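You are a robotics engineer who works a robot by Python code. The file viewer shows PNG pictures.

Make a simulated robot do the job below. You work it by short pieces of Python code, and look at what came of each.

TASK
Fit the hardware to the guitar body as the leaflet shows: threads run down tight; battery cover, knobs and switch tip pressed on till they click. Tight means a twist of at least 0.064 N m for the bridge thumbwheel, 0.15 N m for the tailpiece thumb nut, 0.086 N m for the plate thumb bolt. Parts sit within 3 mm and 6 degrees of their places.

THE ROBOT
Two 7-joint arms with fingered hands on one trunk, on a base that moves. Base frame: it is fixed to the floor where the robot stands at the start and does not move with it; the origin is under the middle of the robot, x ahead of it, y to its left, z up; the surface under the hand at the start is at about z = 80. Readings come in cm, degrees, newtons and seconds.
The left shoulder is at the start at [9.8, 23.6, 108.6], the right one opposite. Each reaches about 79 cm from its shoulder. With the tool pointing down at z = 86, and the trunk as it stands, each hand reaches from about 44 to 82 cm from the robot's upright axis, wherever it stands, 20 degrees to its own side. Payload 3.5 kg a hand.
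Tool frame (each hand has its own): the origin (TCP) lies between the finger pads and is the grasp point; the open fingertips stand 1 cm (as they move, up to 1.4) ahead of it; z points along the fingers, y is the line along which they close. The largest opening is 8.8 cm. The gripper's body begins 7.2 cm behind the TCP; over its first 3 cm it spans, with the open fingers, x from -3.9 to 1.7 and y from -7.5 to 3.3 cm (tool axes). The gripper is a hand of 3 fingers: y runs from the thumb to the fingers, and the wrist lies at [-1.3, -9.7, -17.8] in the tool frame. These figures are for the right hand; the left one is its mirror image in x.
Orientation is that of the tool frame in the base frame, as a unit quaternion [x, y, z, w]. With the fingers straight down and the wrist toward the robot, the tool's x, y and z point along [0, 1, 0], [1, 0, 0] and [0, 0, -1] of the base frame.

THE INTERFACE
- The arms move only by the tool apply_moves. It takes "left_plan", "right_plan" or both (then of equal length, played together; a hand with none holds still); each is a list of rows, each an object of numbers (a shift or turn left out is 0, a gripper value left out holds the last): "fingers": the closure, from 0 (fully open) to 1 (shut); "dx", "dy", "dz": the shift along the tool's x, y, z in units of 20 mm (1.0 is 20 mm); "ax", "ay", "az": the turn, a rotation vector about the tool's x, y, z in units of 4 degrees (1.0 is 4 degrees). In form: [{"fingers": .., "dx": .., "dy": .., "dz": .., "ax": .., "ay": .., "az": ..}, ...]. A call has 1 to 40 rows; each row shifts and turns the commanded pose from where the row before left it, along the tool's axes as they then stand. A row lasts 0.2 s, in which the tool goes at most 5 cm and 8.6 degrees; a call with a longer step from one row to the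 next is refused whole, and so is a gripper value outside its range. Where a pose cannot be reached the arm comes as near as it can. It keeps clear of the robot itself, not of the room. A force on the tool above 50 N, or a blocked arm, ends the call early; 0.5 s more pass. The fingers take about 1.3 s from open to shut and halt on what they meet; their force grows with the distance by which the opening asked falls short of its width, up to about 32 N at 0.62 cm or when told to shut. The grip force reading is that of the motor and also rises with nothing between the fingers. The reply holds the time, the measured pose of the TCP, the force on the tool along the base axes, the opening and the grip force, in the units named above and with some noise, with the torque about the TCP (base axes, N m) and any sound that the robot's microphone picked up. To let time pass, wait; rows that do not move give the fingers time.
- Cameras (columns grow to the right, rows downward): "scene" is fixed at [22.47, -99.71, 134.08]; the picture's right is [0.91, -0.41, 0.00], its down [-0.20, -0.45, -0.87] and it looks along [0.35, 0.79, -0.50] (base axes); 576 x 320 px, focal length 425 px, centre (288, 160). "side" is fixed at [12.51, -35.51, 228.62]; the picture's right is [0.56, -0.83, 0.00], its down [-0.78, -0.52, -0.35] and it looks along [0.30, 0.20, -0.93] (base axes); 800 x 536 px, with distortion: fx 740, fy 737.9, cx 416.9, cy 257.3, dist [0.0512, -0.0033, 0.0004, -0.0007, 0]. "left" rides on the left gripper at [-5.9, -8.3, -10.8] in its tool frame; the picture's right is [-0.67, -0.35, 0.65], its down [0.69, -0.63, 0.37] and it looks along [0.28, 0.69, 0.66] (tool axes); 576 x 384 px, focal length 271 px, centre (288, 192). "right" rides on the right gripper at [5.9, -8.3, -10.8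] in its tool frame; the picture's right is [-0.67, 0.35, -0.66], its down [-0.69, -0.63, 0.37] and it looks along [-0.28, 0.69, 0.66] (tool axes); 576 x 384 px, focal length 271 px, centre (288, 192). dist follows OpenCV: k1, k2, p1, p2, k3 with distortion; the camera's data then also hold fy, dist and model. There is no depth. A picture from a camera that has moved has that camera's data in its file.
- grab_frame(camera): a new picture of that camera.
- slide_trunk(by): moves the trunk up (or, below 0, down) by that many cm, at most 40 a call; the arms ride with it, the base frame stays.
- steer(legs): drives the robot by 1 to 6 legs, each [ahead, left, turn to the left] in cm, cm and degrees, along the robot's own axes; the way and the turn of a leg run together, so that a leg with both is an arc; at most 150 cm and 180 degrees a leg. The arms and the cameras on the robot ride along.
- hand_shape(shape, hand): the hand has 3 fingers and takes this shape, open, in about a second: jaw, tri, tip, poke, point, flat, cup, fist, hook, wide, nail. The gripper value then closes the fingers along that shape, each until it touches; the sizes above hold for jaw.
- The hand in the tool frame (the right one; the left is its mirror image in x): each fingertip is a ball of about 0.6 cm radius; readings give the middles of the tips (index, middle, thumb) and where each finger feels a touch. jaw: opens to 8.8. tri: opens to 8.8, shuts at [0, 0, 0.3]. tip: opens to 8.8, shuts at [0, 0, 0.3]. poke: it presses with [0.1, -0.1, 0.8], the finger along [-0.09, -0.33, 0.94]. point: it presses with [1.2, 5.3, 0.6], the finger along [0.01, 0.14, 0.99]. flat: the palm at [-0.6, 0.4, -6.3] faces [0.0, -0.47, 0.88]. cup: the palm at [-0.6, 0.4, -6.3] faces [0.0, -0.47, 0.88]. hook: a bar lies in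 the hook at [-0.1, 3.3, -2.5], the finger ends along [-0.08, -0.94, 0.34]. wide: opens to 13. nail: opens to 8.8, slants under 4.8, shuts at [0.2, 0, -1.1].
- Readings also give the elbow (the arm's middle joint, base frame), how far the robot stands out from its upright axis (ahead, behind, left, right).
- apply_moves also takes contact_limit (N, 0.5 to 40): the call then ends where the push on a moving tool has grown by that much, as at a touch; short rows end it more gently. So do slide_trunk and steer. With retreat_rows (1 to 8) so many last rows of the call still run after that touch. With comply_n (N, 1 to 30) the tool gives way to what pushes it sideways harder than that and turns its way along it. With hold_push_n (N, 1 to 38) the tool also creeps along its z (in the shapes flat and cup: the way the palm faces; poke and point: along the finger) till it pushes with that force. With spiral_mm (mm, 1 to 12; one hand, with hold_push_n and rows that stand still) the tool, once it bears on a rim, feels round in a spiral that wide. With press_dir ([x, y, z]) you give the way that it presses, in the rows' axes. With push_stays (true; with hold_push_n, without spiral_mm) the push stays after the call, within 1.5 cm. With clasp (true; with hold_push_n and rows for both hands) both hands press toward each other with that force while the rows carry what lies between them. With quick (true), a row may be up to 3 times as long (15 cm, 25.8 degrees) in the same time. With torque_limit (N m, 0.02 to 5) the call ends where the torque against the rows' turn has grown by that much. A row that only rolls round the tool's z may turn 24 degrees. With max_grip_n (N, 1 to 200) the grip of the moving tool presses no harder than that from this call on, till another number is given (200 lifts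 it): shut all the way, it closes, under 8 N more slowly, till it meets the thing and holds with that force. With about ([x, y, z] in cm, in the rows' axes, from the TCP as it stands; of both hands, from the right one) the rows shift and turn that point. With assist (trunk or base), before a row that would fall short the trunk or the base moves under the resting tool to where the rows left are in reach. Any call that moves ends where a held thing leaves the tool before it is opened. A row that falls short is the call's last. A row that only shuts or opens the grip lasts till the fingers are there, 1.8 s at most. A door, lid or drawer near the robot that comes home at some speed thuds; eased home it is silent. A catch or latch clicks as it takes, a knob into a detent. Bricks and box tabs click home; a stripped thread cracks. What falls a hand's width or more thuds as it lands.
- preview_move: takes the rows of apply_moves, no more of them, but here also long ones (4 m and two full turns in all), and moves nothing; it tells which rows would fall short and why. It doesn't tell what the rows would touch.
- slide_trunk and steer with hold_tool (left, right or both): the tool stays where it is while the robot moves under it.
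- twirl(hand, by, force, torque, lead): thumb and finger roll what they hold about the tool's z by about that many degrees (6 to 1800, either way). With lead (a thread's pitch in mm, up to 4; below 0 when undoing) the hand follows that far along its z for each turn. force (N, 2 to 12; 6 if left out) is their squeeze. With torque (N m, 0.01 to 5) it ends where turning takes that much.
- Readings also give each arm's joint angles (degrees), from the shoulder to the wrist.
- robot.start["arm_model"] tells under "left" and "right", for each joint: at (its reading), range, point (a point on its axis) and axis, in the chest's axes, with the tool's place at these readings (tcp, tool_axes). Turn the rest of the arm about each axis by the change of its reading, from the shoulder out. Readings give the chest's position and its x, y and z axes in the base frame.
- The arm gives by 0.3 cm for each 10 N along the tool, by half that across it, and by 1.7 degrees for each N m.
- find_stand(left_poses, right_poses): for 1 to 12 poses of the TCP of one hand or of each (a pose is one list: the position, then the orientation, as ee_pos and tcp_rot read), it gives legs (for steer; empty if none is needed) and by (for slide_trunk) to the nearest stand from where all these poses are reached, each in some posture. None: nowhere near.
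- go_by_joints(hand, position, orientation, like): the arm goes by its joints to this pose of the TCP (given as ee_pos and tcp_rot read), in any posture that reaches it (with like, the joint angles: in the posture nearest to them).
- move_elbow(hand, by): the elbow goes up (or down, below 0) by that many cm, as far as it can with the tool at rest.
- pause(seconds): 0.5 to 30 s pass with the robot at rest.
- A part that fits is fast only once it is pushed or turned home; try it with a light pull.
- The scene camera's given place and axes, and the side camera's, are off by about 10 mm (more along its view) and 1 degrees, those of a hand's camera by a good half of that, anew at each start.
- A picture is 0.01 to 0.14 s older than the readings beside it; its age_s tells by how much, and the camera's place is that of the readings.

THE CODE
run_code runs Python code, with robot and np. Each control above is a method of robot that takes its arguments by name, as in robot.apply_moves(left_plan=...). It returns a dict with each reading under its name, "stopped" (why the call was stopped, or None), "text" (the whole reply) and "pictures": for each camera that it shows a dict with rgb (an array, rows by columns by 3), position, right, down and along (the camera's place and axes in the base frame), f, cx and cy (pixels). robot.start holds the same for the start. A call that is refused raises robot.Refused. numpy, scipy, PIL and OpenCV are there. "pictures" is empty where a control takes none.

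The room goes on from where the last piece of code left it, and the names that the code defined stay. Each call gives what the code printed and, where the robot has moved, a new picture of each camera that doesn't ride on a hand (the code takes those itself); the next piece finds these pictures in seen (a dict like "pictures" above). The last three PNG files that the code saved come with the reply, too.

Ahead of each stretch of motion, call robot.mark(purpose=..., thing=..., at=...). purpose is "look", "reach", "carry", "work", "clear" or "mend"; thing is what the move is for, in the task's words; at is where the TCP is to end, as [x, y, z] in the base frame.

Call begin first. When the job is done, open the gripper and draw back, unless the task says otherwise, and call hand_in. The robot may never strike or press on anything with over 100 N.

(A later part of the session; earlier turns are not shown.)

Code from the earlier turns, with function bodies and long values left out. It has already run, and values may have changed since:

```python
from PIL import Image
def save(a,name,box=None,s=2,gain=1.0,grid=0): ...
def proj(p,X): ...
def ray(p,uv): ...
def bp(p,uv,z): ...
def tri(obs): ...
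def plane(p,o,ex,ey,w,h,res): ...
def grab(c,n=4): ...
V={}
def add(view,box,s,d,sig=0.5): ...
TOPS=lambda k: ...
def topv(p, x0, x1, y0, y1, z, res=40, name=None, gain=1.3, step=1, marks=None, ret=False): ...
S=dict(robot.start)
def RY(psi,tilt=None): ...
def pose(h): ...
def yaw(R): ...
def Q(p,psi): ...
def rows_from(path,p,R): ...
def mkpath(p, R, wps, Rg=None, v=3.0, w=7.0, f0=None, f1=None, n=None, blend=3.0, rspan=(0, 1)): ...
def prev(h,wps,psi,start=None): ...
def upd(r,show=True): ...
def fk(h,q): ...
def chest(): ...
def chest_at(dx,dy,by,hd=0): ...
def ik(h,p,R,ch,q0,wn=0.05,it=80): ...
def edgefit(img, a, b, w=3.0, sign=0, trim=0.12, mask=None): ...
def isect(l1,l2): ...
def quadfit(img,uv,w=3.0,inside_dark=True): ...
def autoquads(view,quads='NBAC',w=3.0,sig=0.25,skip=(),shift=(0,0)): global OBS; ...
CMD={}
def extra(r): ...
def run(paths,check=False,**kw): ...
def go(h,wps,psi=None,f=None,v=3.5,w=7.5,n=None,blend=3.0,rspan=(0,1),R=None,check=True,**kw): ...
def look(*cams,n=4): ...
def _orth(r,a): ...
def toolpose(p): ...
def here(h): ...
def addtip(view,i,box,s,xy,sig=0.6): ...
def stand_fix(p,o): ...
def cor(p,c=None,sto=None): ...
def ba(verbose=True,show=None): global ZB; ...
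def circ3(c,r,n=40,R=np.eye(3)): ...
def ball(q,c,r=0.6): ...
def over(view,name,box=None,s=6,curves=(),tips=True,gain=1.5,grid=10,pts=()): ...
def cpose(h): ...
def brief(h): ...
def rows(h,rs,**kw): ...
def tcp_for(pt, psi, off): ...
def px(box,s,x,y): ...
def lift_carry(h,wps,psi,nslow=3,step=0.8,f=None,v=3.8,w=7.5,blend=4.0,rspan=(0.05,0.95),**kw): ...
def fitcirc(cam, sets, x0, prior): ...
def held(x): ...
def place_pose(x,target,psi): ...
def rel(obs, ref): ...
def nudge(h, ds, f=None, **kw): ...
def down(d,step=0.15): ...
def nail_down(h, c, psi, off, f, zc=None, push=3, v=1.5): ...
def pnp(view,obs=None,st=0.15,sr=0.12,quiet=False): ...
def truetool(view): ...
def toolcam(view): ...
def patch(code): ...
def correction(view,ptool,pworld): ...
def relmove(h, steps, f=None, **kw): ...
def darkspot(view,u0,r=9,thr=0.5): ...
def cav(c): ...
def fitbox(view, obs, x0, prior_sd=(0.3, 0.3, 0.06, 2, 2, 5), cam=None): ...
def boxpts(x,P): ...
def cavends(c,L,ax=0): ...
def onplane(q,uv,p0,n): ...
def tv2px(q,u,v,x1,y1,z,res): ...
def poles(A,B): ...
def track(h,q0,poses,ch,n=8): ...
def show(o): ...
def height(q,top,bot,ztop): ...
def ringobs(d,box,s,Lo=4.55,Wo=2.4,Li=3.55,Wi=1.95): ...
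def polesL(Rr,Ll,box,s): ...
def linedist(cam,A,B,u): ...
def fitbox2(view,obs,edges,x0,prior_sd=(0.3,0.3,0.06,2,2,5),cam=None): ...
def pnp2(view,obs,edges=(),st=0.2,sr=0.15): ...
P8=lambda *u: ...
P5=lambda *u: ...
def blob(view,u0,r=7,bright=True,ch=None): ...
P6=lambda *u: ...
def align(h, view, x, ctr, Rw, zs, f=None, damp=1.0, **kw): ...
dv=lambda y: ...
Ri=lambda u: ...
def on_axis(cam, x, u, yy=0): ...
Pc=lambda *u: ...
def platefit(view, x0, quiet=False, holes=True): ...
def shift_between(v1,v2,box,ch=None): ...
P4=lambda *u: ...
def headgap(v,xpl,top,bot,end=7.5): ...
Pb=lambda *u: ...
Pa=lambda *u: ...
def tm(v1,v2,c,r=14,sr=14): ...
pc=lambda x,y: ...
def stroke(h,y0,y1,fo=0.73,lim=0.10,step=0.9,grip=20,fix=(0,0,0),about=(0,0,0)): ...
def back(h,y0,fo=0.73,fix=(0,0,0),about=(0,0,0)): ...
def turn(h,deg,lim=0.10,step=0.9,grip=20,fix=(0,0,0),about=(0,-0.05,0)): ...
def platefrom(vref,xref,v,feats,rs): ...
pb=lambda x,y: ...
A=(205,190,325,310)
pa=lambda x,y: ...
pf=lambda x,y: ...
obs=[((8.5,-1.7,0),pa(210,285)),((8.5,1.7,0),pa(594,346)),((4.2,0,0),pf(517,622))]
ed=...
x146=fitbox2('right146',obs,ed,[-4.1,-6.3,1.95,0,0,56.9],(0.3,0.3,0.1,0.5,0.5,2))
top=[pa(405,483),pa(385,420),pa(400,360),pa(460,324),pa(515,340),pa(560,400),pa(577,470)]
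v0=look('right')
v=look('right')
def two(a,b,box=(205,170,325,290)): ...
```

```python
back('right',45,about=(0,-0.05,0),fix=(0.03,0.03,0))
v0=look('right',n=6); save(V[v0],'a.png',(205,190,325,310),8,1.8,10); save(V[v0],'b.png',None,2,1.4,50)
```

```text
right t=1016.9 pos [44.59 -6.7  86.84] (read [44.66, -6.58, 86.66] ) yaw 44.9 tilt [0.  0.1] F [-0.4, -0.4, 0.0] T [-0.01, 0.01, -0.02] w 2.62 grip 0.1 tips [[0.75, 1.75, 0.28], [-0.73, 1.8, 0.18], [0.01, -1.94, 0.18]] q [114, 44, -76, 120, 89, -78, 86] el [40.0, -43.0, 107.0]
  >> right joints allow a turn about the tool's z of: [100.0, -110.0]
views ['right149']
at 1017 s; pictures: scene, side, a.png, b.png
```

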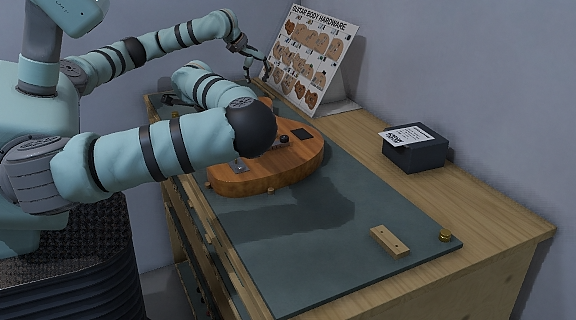

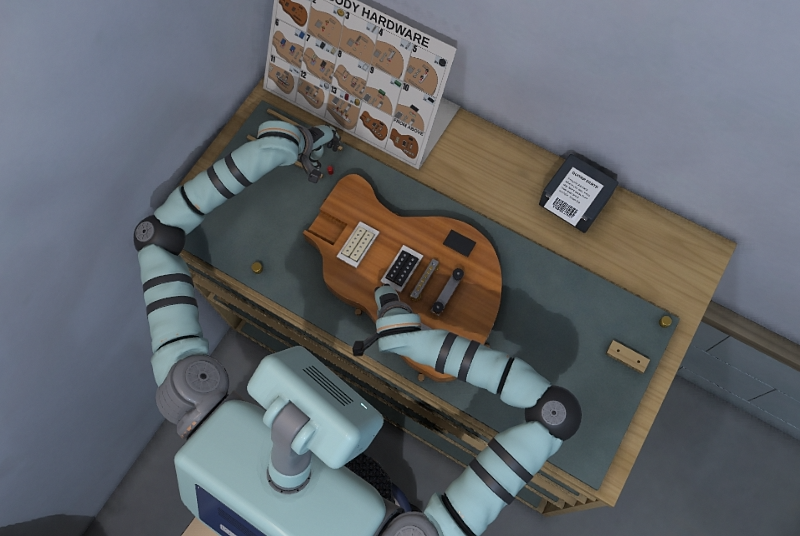

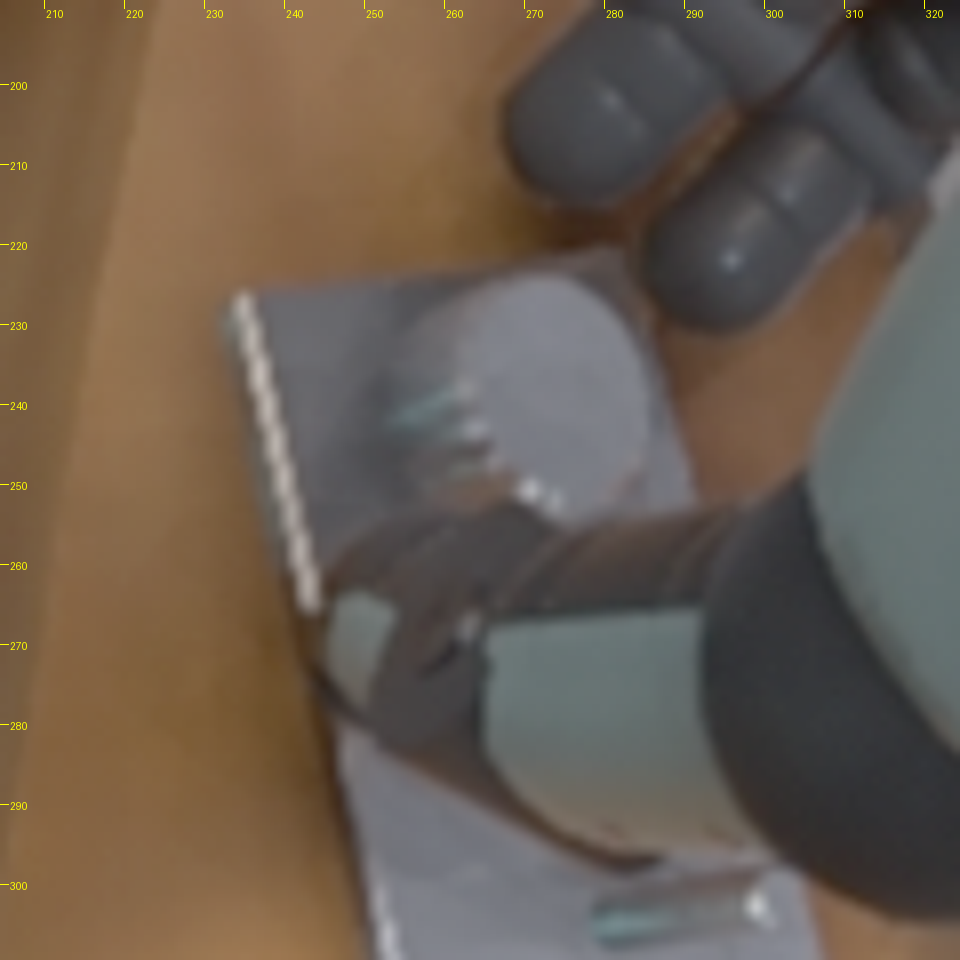

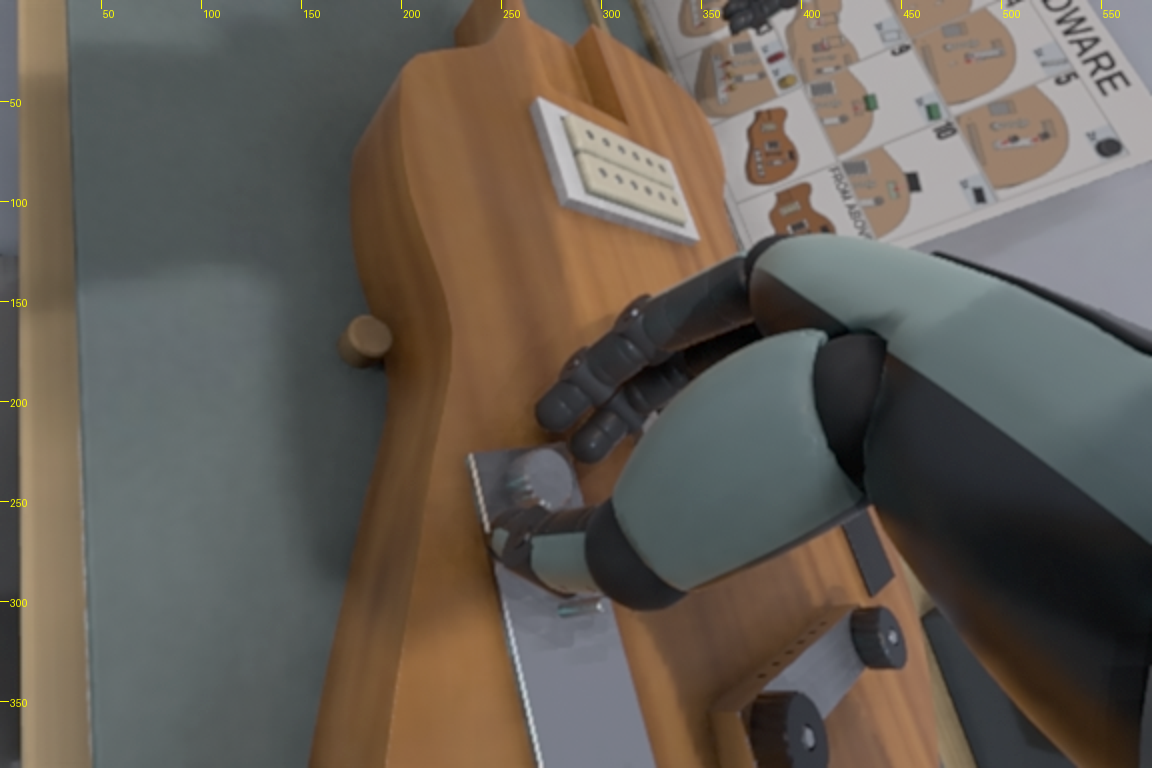

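```python
A=(205,190,325,310)
pa=lambda x,y:px(A,8,x,y); pf=lambda x,y:px((0,0),2,x,y)
obs=[((8.5,-1.7,0),pa(243,291)),((8.5,1.7,0),pa(620,247)),((4.2,0,0),pa(615,925))]
ed=[((-8,1.7,0),(8,1.7,0),u) for u in [pa(695,480),pa(820,930),pf(654,760)]]+[((-8,-1.7,0),(8,-1.7,0),u) for u in [pa(302,570),pa(388,940),pf(540,760)]]
x149=fitbox2('right149',obs,ed,[-5.6,-5.0,1.0,0,0,41.8],(0.3,0.3,0.1,0.5,0.5,2))
top=[pa(465,390),pa(477,428),pa(530,490),pa(555,502),pa(470,320),pa(500,282),pa(545,272),pa(600,292),pa(638,350),pa(650,430),pa(625,495)]
xb,hole=headgap('right149',x149,top,[pa(388,425),pa(395,350),pa(415,480)],end=7.5)
fix=(float(np.clip(xb[0]+0.07,-0.1,0.12)),float(np.clip(xb[1]+0.04,-0.1,0.1)),float(np.clip(hole[2]-0.99,-0.03,0.08))); print(fix)
r=turn('right',60,lim=0.12,step=0.55,grip=21,fix=fix)
print(S['stopped'])
v=look('right'); two('right149',v)
```

```text
fit [-5.6  -4.97  1.03  0.39  0.12 41.58] sd [0.03 0.04 0.06 0.38 0.4  0.35] res [-0.4  0.2  1.  -0.   0.1 -0.3 -0.4 -0.4  0.4  0.1 -0.1 -0.1]
[-0.03  0.01  0.28  0.45  0.2 ] [0.02 0.02 0.03 0.46 0.47] rms 0.87
right149 hole [0.01 0.   1.03] head top over plate 0.76
(0.038497570457917525, 0.04631660888449228, 0.04335049625470733)
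right t=1018.5 pos [44.6  -6.62 86.71] (read [44.81, -6.58, 86.63] ) yaw 44.7 tilt [0.1 0. ] F [1.5, -0.3, -0.4] T [0.0, -0.01, -0.01] w 1.0 grip 21.1 tips [[0.78, 0.57, 0.28], [-0.68, 0.77, 0.3], [-0.01, -1.29, 0.14]] q [114, 44, -76, 119, 88, -78, 86] el [40.0, -43.0, 107.0]
  >> left_mean force: [-0.04, 0.13, 0.1]
  >> right_mean force: [0.86, 0.78, 1.47]
  >> right_touch: [[0.6, 0.38, 0.25], [-0.4, 0.48, 0.51], [0.03, -1.04, 0.32]]
  >> right joints allow a turn about the tool's z of: [100.0, -110.0]
right t=1021.6 pos [44.82 -6.59 86.8 ] (read [44.65, -6.56, 86.76] ) yaw 24.9 tilt [-0.1  0.4] F [-0.1, 4.0, -0.7] T [0.04, -0.07, 0.12] w 0.64 grip 21.0 tips [[0.67, 0.65, 0.34], [-0.86, 0.75, 0.27], [-0.23, -1.35, 0.24]] q [122, 40, -82, 120, 91, -89, 115] el [40.0, -40.0, 110.0]
  >> right_touch: [[0.45, 0.41, 0.28], [-0.56, 0.6, 0.6], [-0.25, -0.87, 0.26]]
  >> right joints allow a turn about the tool's z of: [80.0, -140.0]
  >> stopped in row 10 (right hand): the torque grew by the amount asked; the commanded pose is now the measured one
stopped in row 10 (right hand): the torque grew by the amount asked; the commanded pose is now the measured one
views ['right150']
at 1022 s; pictures: scene, side, a.png
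```

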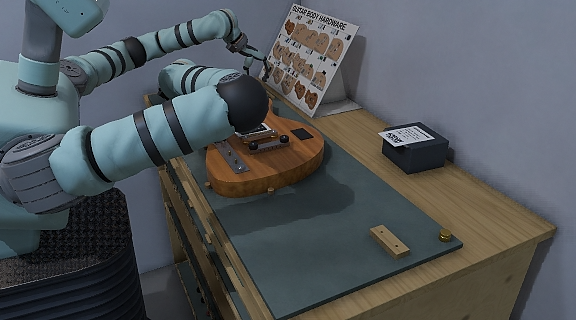

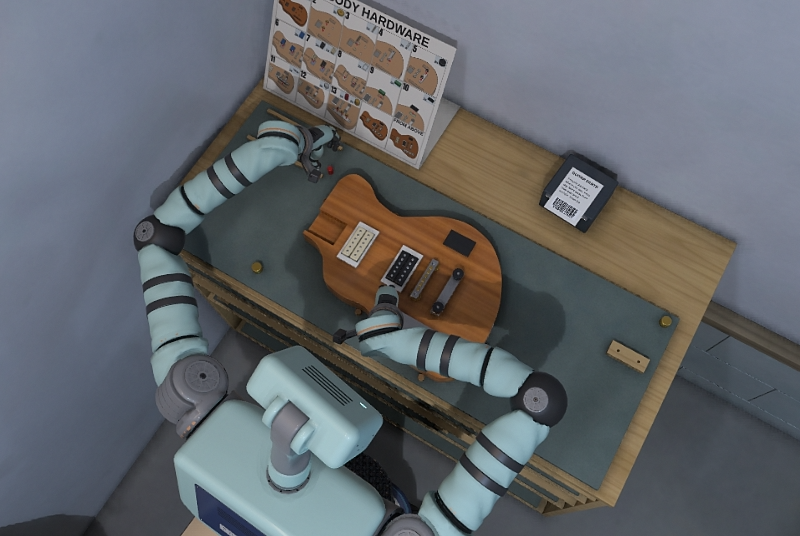

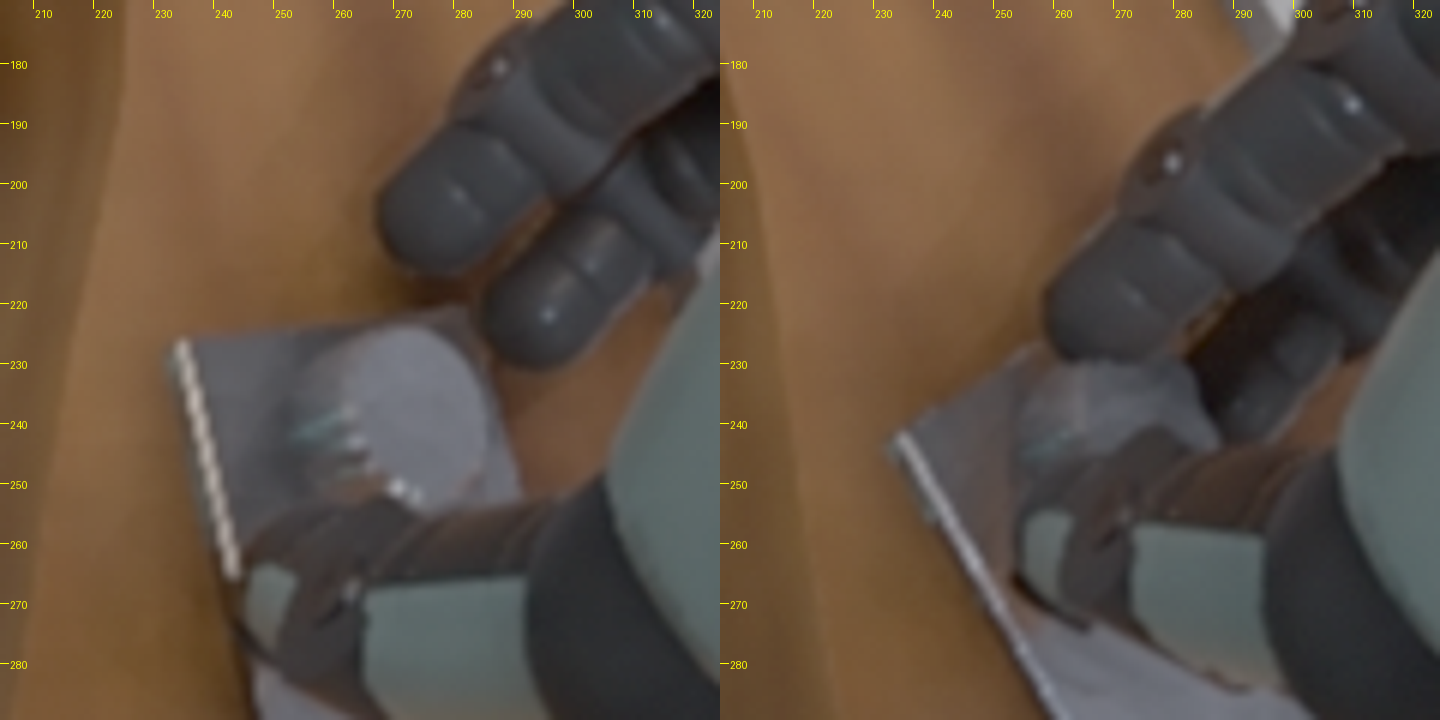

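```python
r=rows('right',[dict(az=0.35),dict(az=0.35),dict(az=0.35),dict(az=0.3),{},{}],torque_limit=0.04,about=[-0.08,-0.15,0])
print(S['stopped'])
```

```text
right t=1022.8 pos [44.79 -6.66 86.75] (read [44.66, -6.59, 86.76] ) yaw 22.2 tilt [0.3 0.5] F [1.3, 0.7, 1.1] T [0.01, -0.09, 0.12] w 0.67 grip 21.2 tips [[0.84, 0.54, 0.28], [-0.86, 0.75, 0.27], [-0.12, -1.3, 0.21]] q [123, 39, -83, 119, 92, -91, 119] el [40.0, -40.0, 110.0]
  >> right_touch: [[0.43, 0.24, 0.18], [-0.45, 0.55, 0.72], [-0.13, -0.91, 0.22]]
  >> right joints allow a turn about the tool's z of: [80.0, -140.0]
  >> stopped in row 3 (right hand): the torque grew by the amount asked; the commanded pose is now the measured one
stopped in row 3 (right hand): the torque grew by the amount asked; the commanded pose is now the measured one
at 1023 s; pictures: scene, side
```

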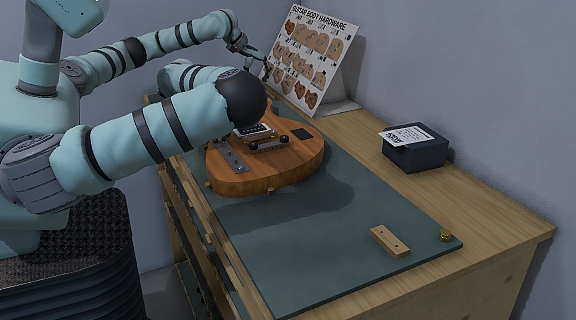

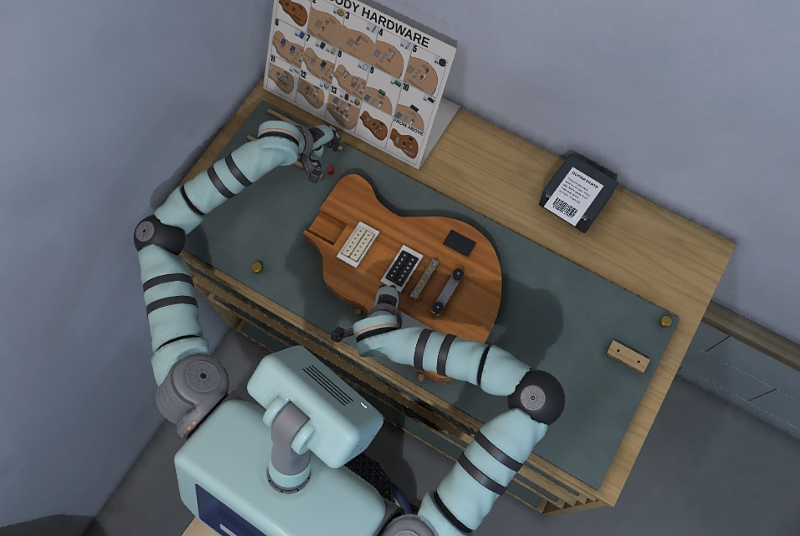

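```python
for psi in(-45,-30,-15,0):
    print('R knob2',psi,prev('right',[(46,-9,91),(70,-48,90),(75.2,-54.2,82.6)],[20,psi,psi])['text'][:420].replace('\n',' | '))
vs=look('left','side','scene',n=6)
save(V[vs[0]],'a.png',None,2,1.4,50)
save(V[vs[1]],'b.png',(240,60,440,290),5,1.4,20)
print([k for k in V if k.startswith('left')][:60])
```

```text
R knob2 -45 every row is in reach | right fingertips at the last pose, as now bent (base frame): [[75.9, -54.1, 82.4], [75.0, -55.5, 82.3], [74.0, -53.5, 82.4]]
R knob2 -30 every row is in reach | right fingertips at the last pose, as now bent (base frame): [[75.8, -53.9, 82.4], [75.3, -55.4, 82.3], [73.8, -53.8, 82.4]]
R knob2 -15 every row is in reach | right fingertips at the last pose, as now bent (base frame): [[75.7, -53.7, 82.4], [75.6, -55.3, 82.3], [73.7, -54.1, 82.4]]
R knob2 0 every row is in reach | right fingertips at the last pose, as now bent (base frame): [[75.5, -53.5, 82.4], [75.8, -55.2, 82.3], [73.7, -54.4, 82.4]]
views ['left151', 'side151', 'scene151']
['left0', 'left1', 'left2', 'left3', 'left4', 'left5', 'left6', 'left7', 'left8', 'left9', 'left10', 'left11', 'left12', 'left13', 'left14', 'left15', 'left16', 'left17', 'left18', 'left19', 'left20', 'left21', 'left22', 'left23', 'left24', 'left25', 'left26', 'left27', 'left28', 'left29', 'left30', 'left31', 'left54', 'left55', 'left56', 'left57', 'left58', 'left59', 'left60', 'left61', 'left71', 'left81', 'left82', 'left83', 'left84', 'left85', 'left86', 'left88', 'left89', 'left90', 'left91', 'left92', 'left93', 'left94', 'left95', 'left96', 'left97', 'left98', 'left99', 'left100']
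at 1023 s; pictures: scene, side, a.png, b.png
```

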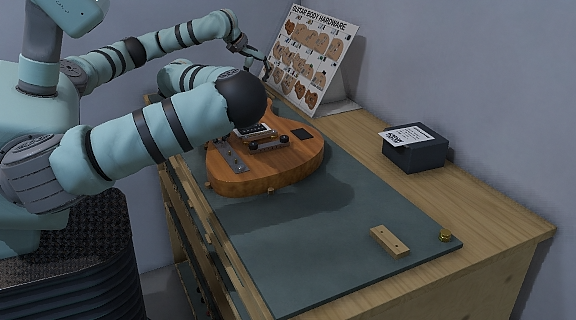

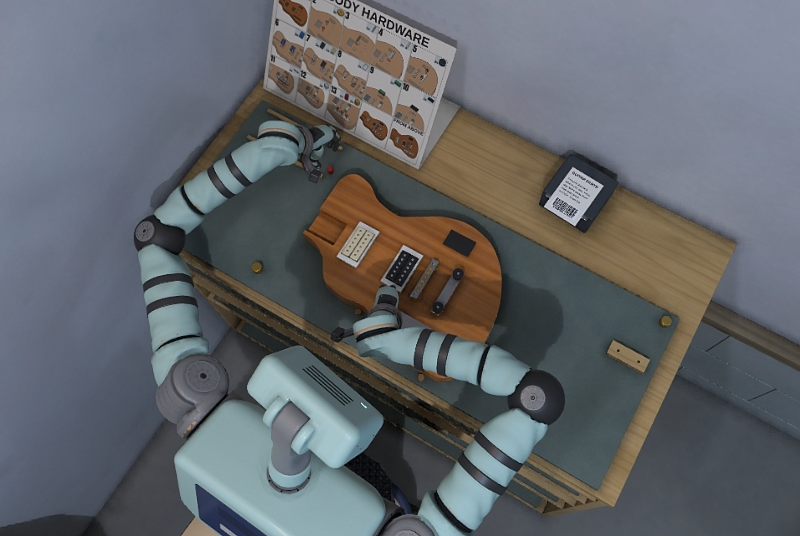

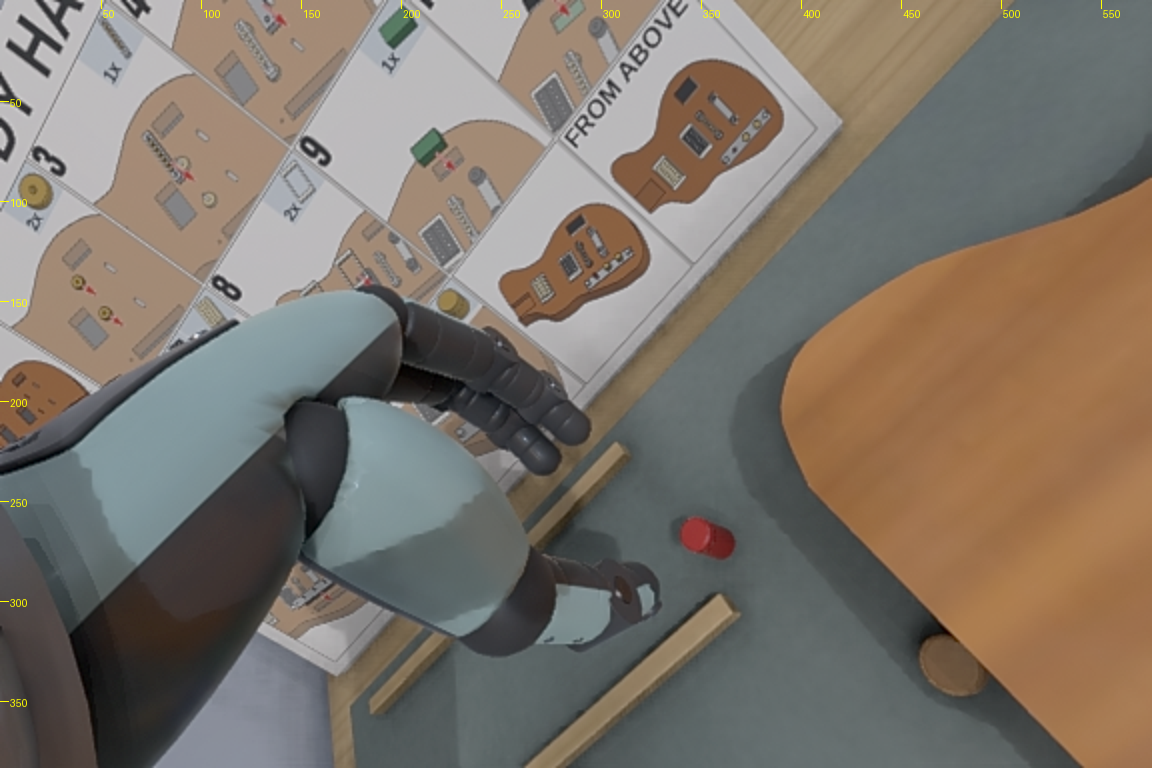

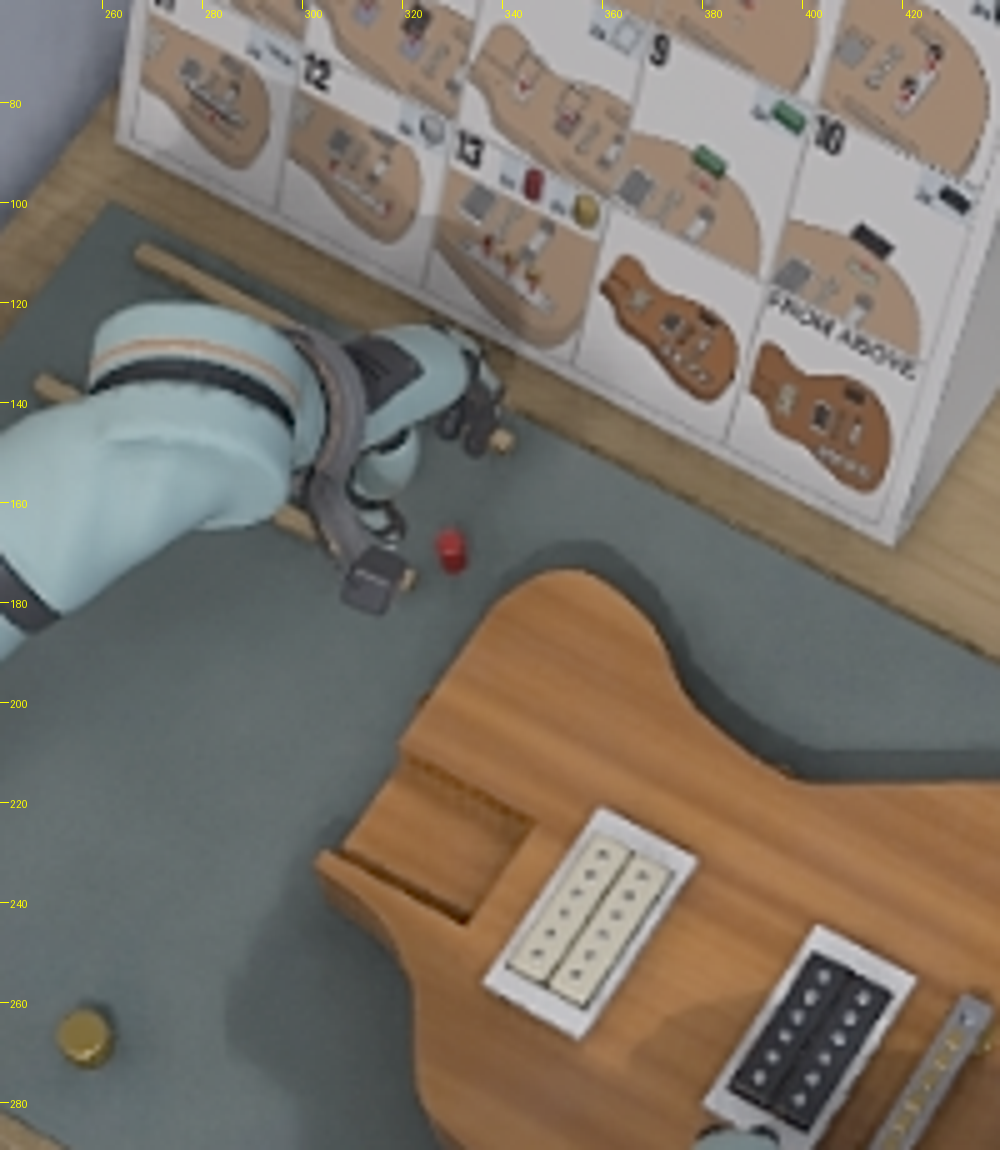

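```python
save(V['left151'],'a.png',(325,245,385,295),14,1.5,10)
W=Image.new('RGB',(1400,700))
save(V['side151'],'b.png',(645,300,689,344),16,1.5,10); W.paste(Image.open('b.png'),(0,0))
save(V['scene151'],'b.png',(423,213,467,257),16,1.5,10); W.paste(Image.open('b.png'),(700,0)); W.save('b.png')
```

```text
at 1023 s; pictures: a.png, b.png
```

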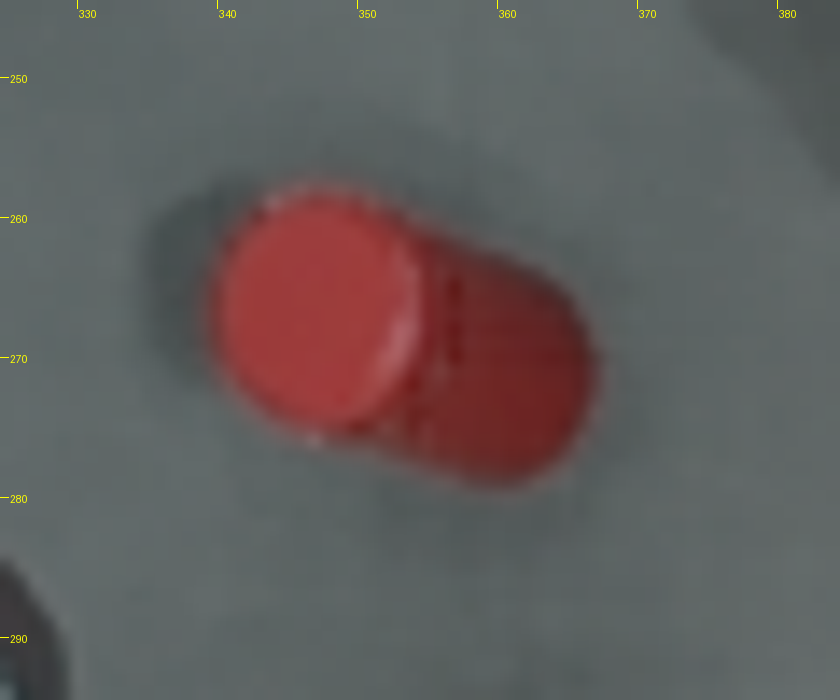

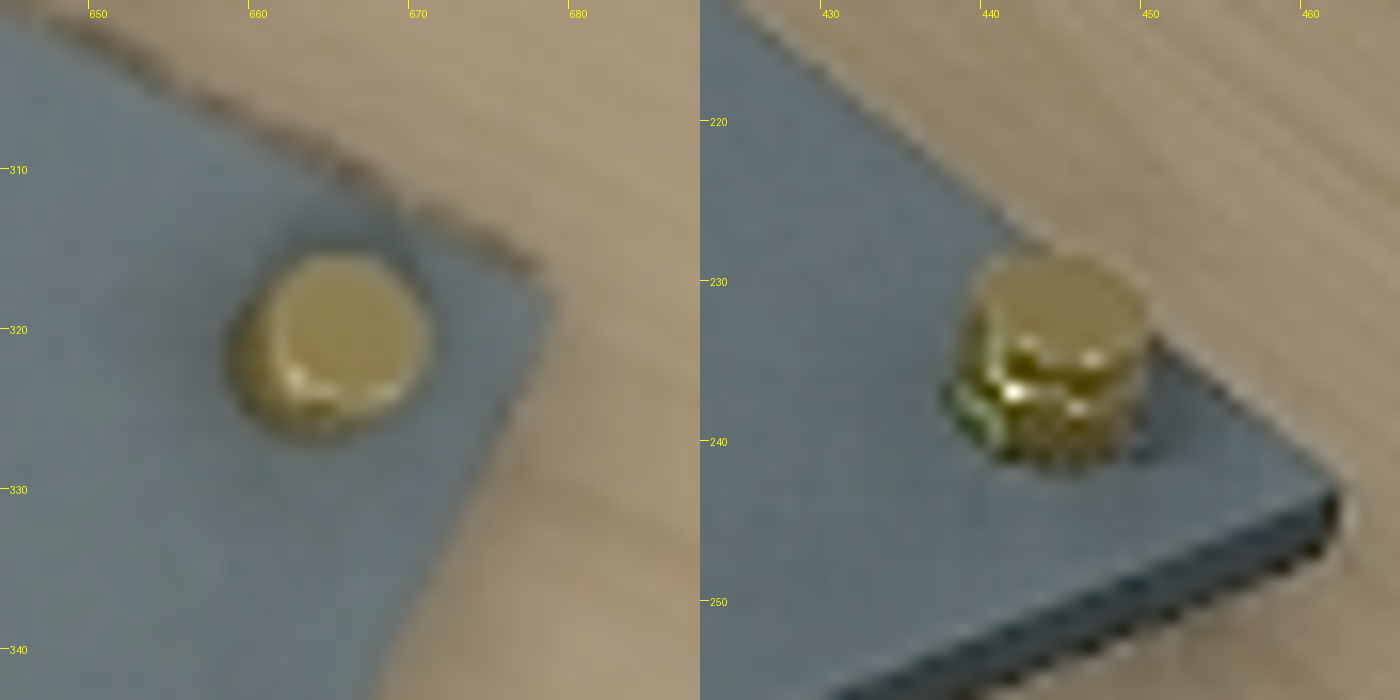

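```python
pa=lambda x,y:px((325,245),14,x,y)
top=[pa(207,310),pa(230,235),pa(275,197),pa(325,183),pa(385,210),pa(418,280),pa(412,350),pa(380,405),pa(315,438),pa(245,400)]
bot=[pa(565,295),pa(598,370),pa(575,450),pa(505,490)]
cam=toolcam('left151'); tp,R=toolpose(V['left151']); print(tp)
zm=tp[2]-81.25
x=fitcirc(cam,[(top,lambda x:x[5],0),(bot,lambda x:x[7],lambda x:x[6])],[0,0,zm-2,0,0,0.57,2.0,0.57],lambda x:np.r_[(x[2]+x[6]-zm)/0.05,x[3]/0.5,x[4]/0.5,(x[5]-x[7])/0.02])
print('tip top (own frame)',tp+R@x[:3]); TIP=tp+R@x[:3]
K2,res=tri([(cor(V['side151']),px((645,300),16,350,335)),(cor(V['scene151']),px((423,213),16,360,305))]); print(K2,res)
print(bp(cor(V['side151']),px((645,300),16,350,335),82.97))
print(prev('left',[(65.6,22.9,83.1),(65.6,22.9,90.5),(44.76,-9.93,90.5),(44.76,-9.93,87.6)],[0,0,-20,-20])['text'])
print(prev('left',[(65.6,22.9,83.1),(65.6,22.9,90.5),(44.76,-9.93,90.5),(44.76,-9.93,87.6)],[0,0,-40,-40])['text'])
```

```text
[65.55 22.82 89.34]
[0.01 0.27 6.18 0.06 0.06 0.6  1.92 0.6 ] [0.03 0.04 0.08 0.47 0.44 0.01 0.06 0.02] rms 0.45
tip top (own frame) [65.79 22.83 83.16]
[ 75.17 -54.3   83.04] [array([-0.1,  0. ]), array([ 0.1, -0. ])]
[ 75.22 -54.32  82.97]
left hand would fall short: row 3, 4 (row 3: the arm would meet the other arm; short by 8.2 cm and 4.0 degrees; the last pose is in reach with the trunk moved by 15.0 cm; with assist the robot looks for a place from which the rows are in reach)
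left fingertips at the last pose, as now bent (base frame): [[46.8, -11.3, 87.4], [47.3, -10.0, 87.4], [42.1, -9.0, 87.4]]
left hand would fall short: row 3, 4 (row 3: the arm would meet the other arm; short by 4.7 cm and 5.0 degrees; another posture of the arm reaches the last pose; with assist the robot looks for a place from which the rows are in reach)
left fingertips at the last pose, as now bent (base frame): [[46.3, -11.9, 87.4], [47.2, -10.9, 87.4], [42.6, -8.2, 87.4]]
at 1023 s; pictures: scene, side
```

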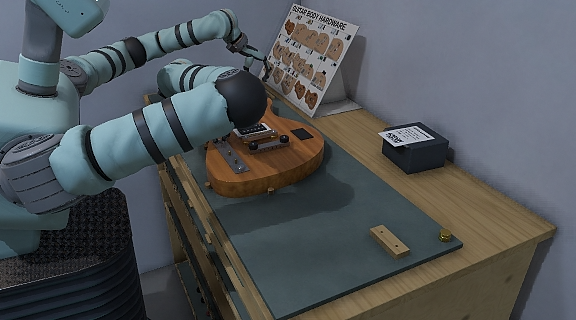

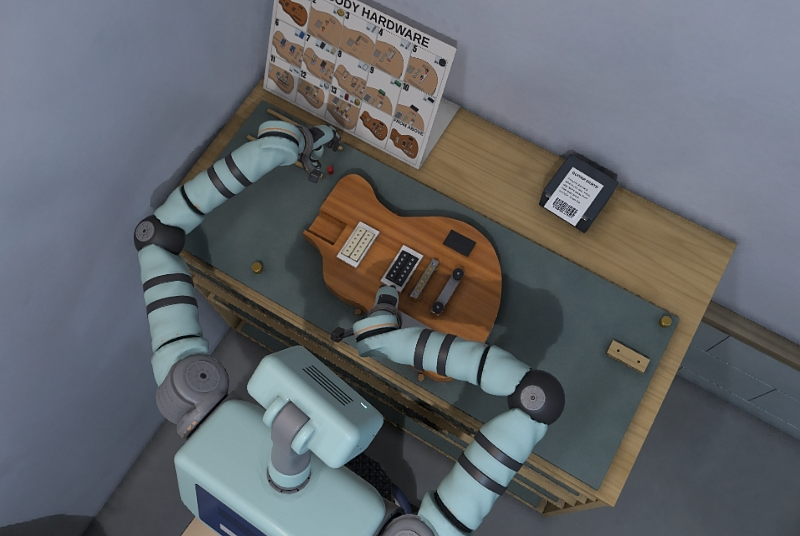

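```python
robot.mark(purpose='clear',thing='plate thumb bolt',at=[44.7,-6.6,88.4])
rows('right',[dict(fingers=0.73),{},{},dict(dz=-0.25),dict(dz=-0.55)])
robot.mark(purpose='reach',thing='switch tip and knob',at=[65.75,22.83,84.6])
upd(robot.hand_shape(shape='tri',hand='left'))
CMD.clear()
pr,Rr=here('right'); pl,Rl=here('left')
pathR=mkpath(pr,Rr,[(pr[0]+0.5,pr[1]-0.8,91),(71,-48,90.5),(75.2,-54.3,87),(75.2,-54.3,84.7)],RY(-10),v=3.8,f1=0.56,blend=3)
n=len(pathR); print(n)
pathL=mkpath(pl,Rl,[(65.75,22.83,87),(65.75,22.83,84.7)],RY(0),f1=0.68,n=n)
run({'left':pathL,'right':pathR},True)
vl,vr=look('left','right',n=6)
save(V[vl],'a.png',(260,180,380,300),8,1.6,10); save(V[vr],'b.png',(205,180,325,300),8,1.6,10)
```

```text
right t=1025.1 pos [44.8  -6.6  88.44] (read [44.76, -6.62, 88.33] ) yaw 22.0 tilt [-0.   0.5] F [-0.3, 0.2, 0.0] T [-0.03, 0.03, -0.01] w 2.65 grip 0.1 tips [[0.75, 1.8, 0.24], [-0.66, 1.77, 0.4], [0.01, -1.93, 0.26]] q [124, 40, -82, 119, 95, -91, 118] el [40.0, -40.0, 111.0]
  >> right joints allow a turn about the tool's z of: [80.0, -130.0]
20
left t=1031.1 pos [65.57 22.87 84.84] (read [65.61, 22.91, 84.88] ) yaw -0.2 tilt [-0.2  0.2] F [0.4, -0.5, -1.2] T [-0.01, -0.01, 0.01] w 2.73 grip 0.0 tips [[-0.65, 1.91, 0.42], [0.67, 2.04, 0.32], [0.05, -2.12, 0.38]] q [72, 73, -36, 87, 90, -83, 52] el [29.0, 34.0, 97.0]
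right t=1031.1 pos [ 75.06 -54.34  84.53] (read [74.95, -54.15, 84.55] ) yaw -10.1 tilt [-0.   0.2] F [0.6, 0.7, 0.0] T [0.0, 0.03, 0.0] w 3.82 grip 0.1 tips [[0.69, 2.59, 0.26], [-0.69, 2.51, 0.41], [-0.01, -2.58, 0.21]] q [99, 64, -73, 48, 100, -64, 37] el [36.0, -54.0, 102.0]
  >> left joints allow a turn about the tool's z of: [80.0, -90.0]
  >> right joints allow a turn about the tool's z of: [50.0, -20.0]
views ['left152', 'right152']
at 1031 s; pictures: scene, side, a.png, b.png
```

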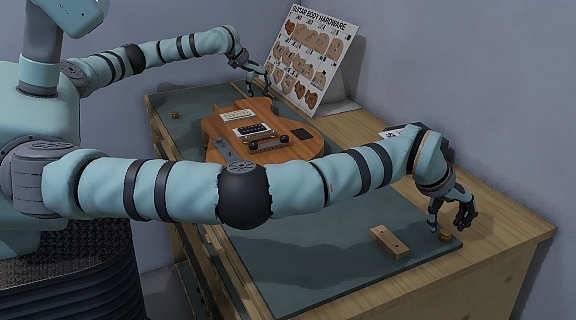

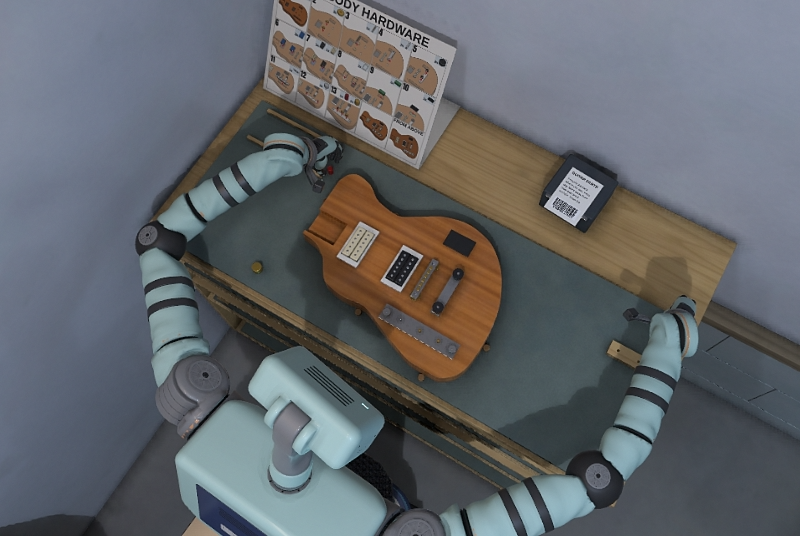

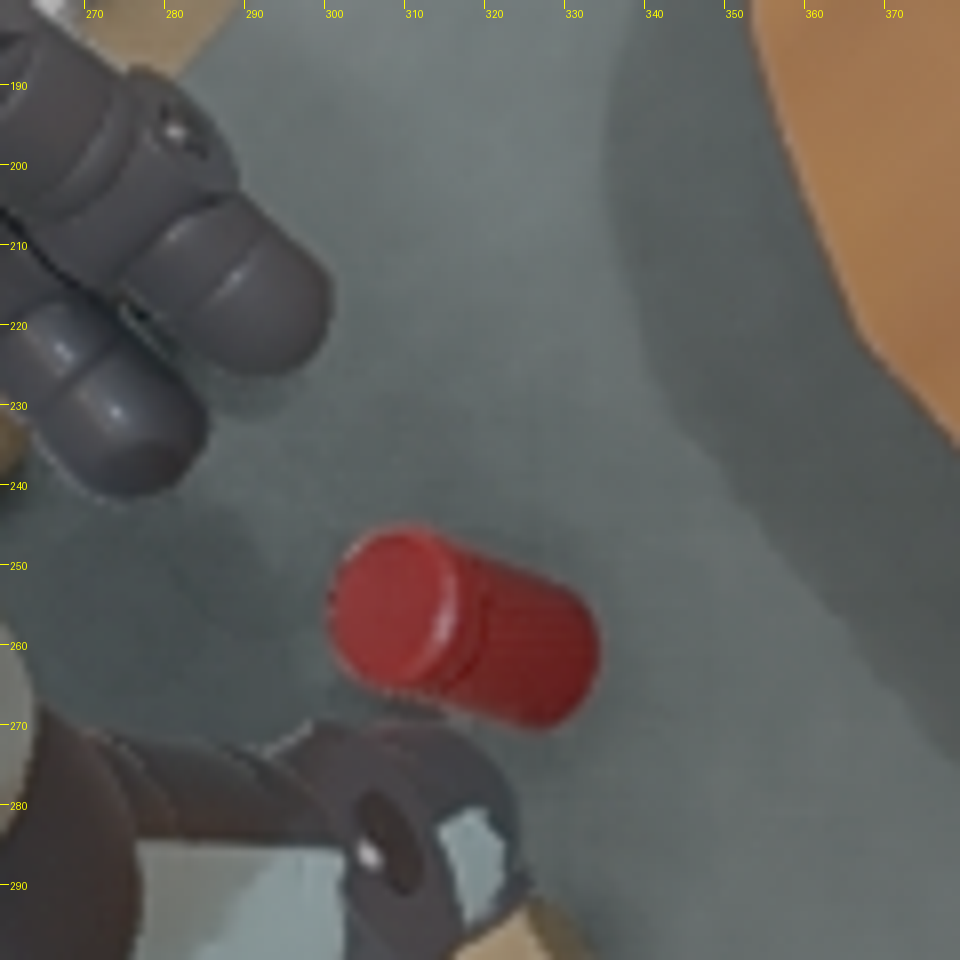

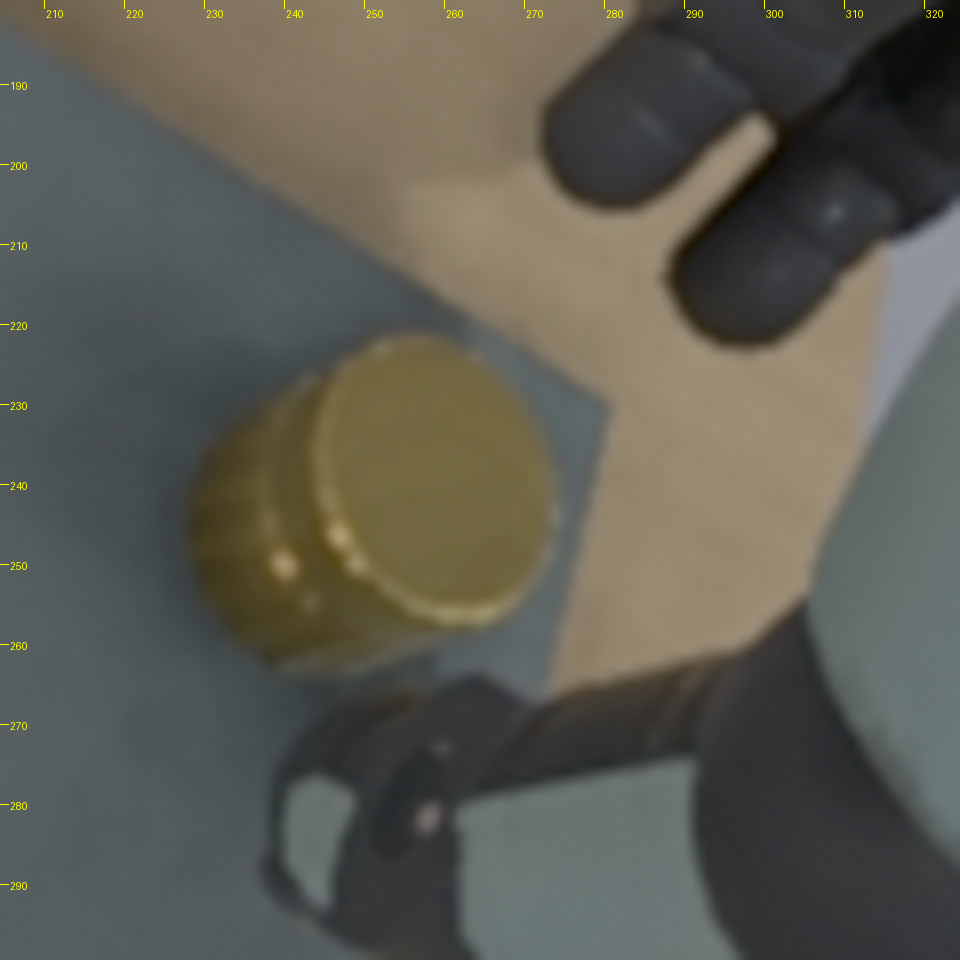

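```python
pa=lambda x,y:px((260,180),8,x,y); pb=lambda x,y:px((205,180),8,x,y)
top=[pa(328,605),pa(350,550),pa(405,526),pa(440,548),pa(452,610),pa(435,660),pa(398,690),pa(345,668)]
bot=[pa(575,593),pa(600,650),pa(582,705),pa(538,730)]
zm=toolpose(V['left152'])[0][2]-81.25
xt=fitcirc(toolcam('left152'),[(top,lambda x:x[5],0),(bot,lambda x:x[7],lambda x:x[6])],[0,0,zm-2,0,0,0.57,2.0,0.57],lambda x:np.r_[(x[2]+x[6]-zm)/0.08,x[3]/0.4,x[4]/0.4,(x[5]-x[7])/0.03])
print(zm)
top=[pb(318,450),pb(335,390),pb(380,345),pb(420,333),pb(480,360),pb(535,430),pb(557,510),pb(530,590),pb(470,620),pb(410,607),pb(357,565),pb(338,535)]
bot=[pb(215,445),pb(188,520),pb(210,605),pb(270,662),pb(330,675)]
mid=[pb(265,470),pb(283,565),pb(310,602),pb(280,405)]
zm=toolpose(V['right152'])[0][2]-81.25
xk=fitcirc(toolcam('right152'),[(top,lambda x:x[5],0),(bot,lambda x:x[7],lambda x:x[6]),(mid,lambda x:x[7],lambda x:x[8])],[0,0,zm-1.7,0,0,1.05,1.7,1.05,0.6],lambda x:np.r_[(x[2]+x[6]-zm)/0.08,x[3]/0.4,x[4]/0.4,(x[5]-x[7])/0.05])
print(zm)
```

```text
[ 0.1   0.12  1.65 -0.16 -0.23  0.59  1.94  0.58] [0.04 0.05 0.08 0.38 0.36 0.01 0.05 0.02] rms 0.53
3.5913580723977105
[ 0.09  0.26  1.62  0.28 -0.2   1.    1.66  1.02  0.66] [0.04 0.06 0.08 0.37 0.36 0.01 0.05 0.03 0.04] rms 0.68
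3.278307215191276
at 1031 s; pictures: none, as the robot has not moved
```

```python
tp,R=toolpose(V['left152']); c=toolcam('left152')
print('rail corner in left tool',onplane(c,pa(525,900),np.array([0,0,tp[2]-82.03]),np.array([0,0,1.])))
robot.mark(purpose='reach',thing='switch tip and knob',at=[65.7,22.95,82.92])
w=np.array([0.15,0.3,0.3,0.17,0.08]); wl=np.array([0.5,0.4,0.1,0,0])
L=[dict(dx=0.10*a/2,dy=0.17*a/2,dz=1.9*b/2,fingers=0.78) for a,b in zip(wl,w)]
Rr=[dict(dx=0.09*a/2,dy=0.32*a/2,dz=1.9*b/2,fingers=0.67) for a,b in zip(wl,w)]
r=upd(robot.apply_moves(left_plan=L,right_plan=Rr,contact_limit=4)); brief('left'); brief('right'); extra(r)
vl,vr=look('left','right',n=6)
over(vl,'a.png',(250,190,350,290),9); over(vr,'b.png',(225,180,325,280),9)
```

```text
rail corner in left tool [ 0.78 -1.71  2.81]
left t=1032.5 pos [65.86 23.   82.98] (read [65.8, 23.06, 82.94] ) yaw -0.2 tilt [-0.4  0.2] F [0.2, -0.6, 0.0] T [0.01, 0.0, 0.06] w 2.14 grip 0.1 tips [[-0.72, 1.58, 0.34], [0.66, 1.61, 0.29], [-0.01, -1.66, 0.21]] q [70, 72, -36, 86, 88, -80, 51] el [29.0, 35.0, 96.0]
right t=1032.5 pos [ 75.23 -54.31  82.68] (read [75.18, -54.33, 82.55] ) yaw -10.1 tilt [-0.   0.2] F [-0.2, -0.2, -0.5] T [-0.01, 0.01, -0.01] w 2.79 grip 0.1 tips [[0.68, 1.99, 0.49], [-0.71, 1.97, 0.23], [0.0, -2.25, 0.37]] q [97, 62, -73, 46, 100, -62, 36] el [36.0, -54.0, 101.0]
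  >> left joints allow a turn about the tool's z of: [80.0, -90.0]
  >> right joints allow a turn about the tool's z of: [50.0, -20.0]
views ['left153', 'right153']
at 1032 s; pictures: scene, side, a.png, b.png
```

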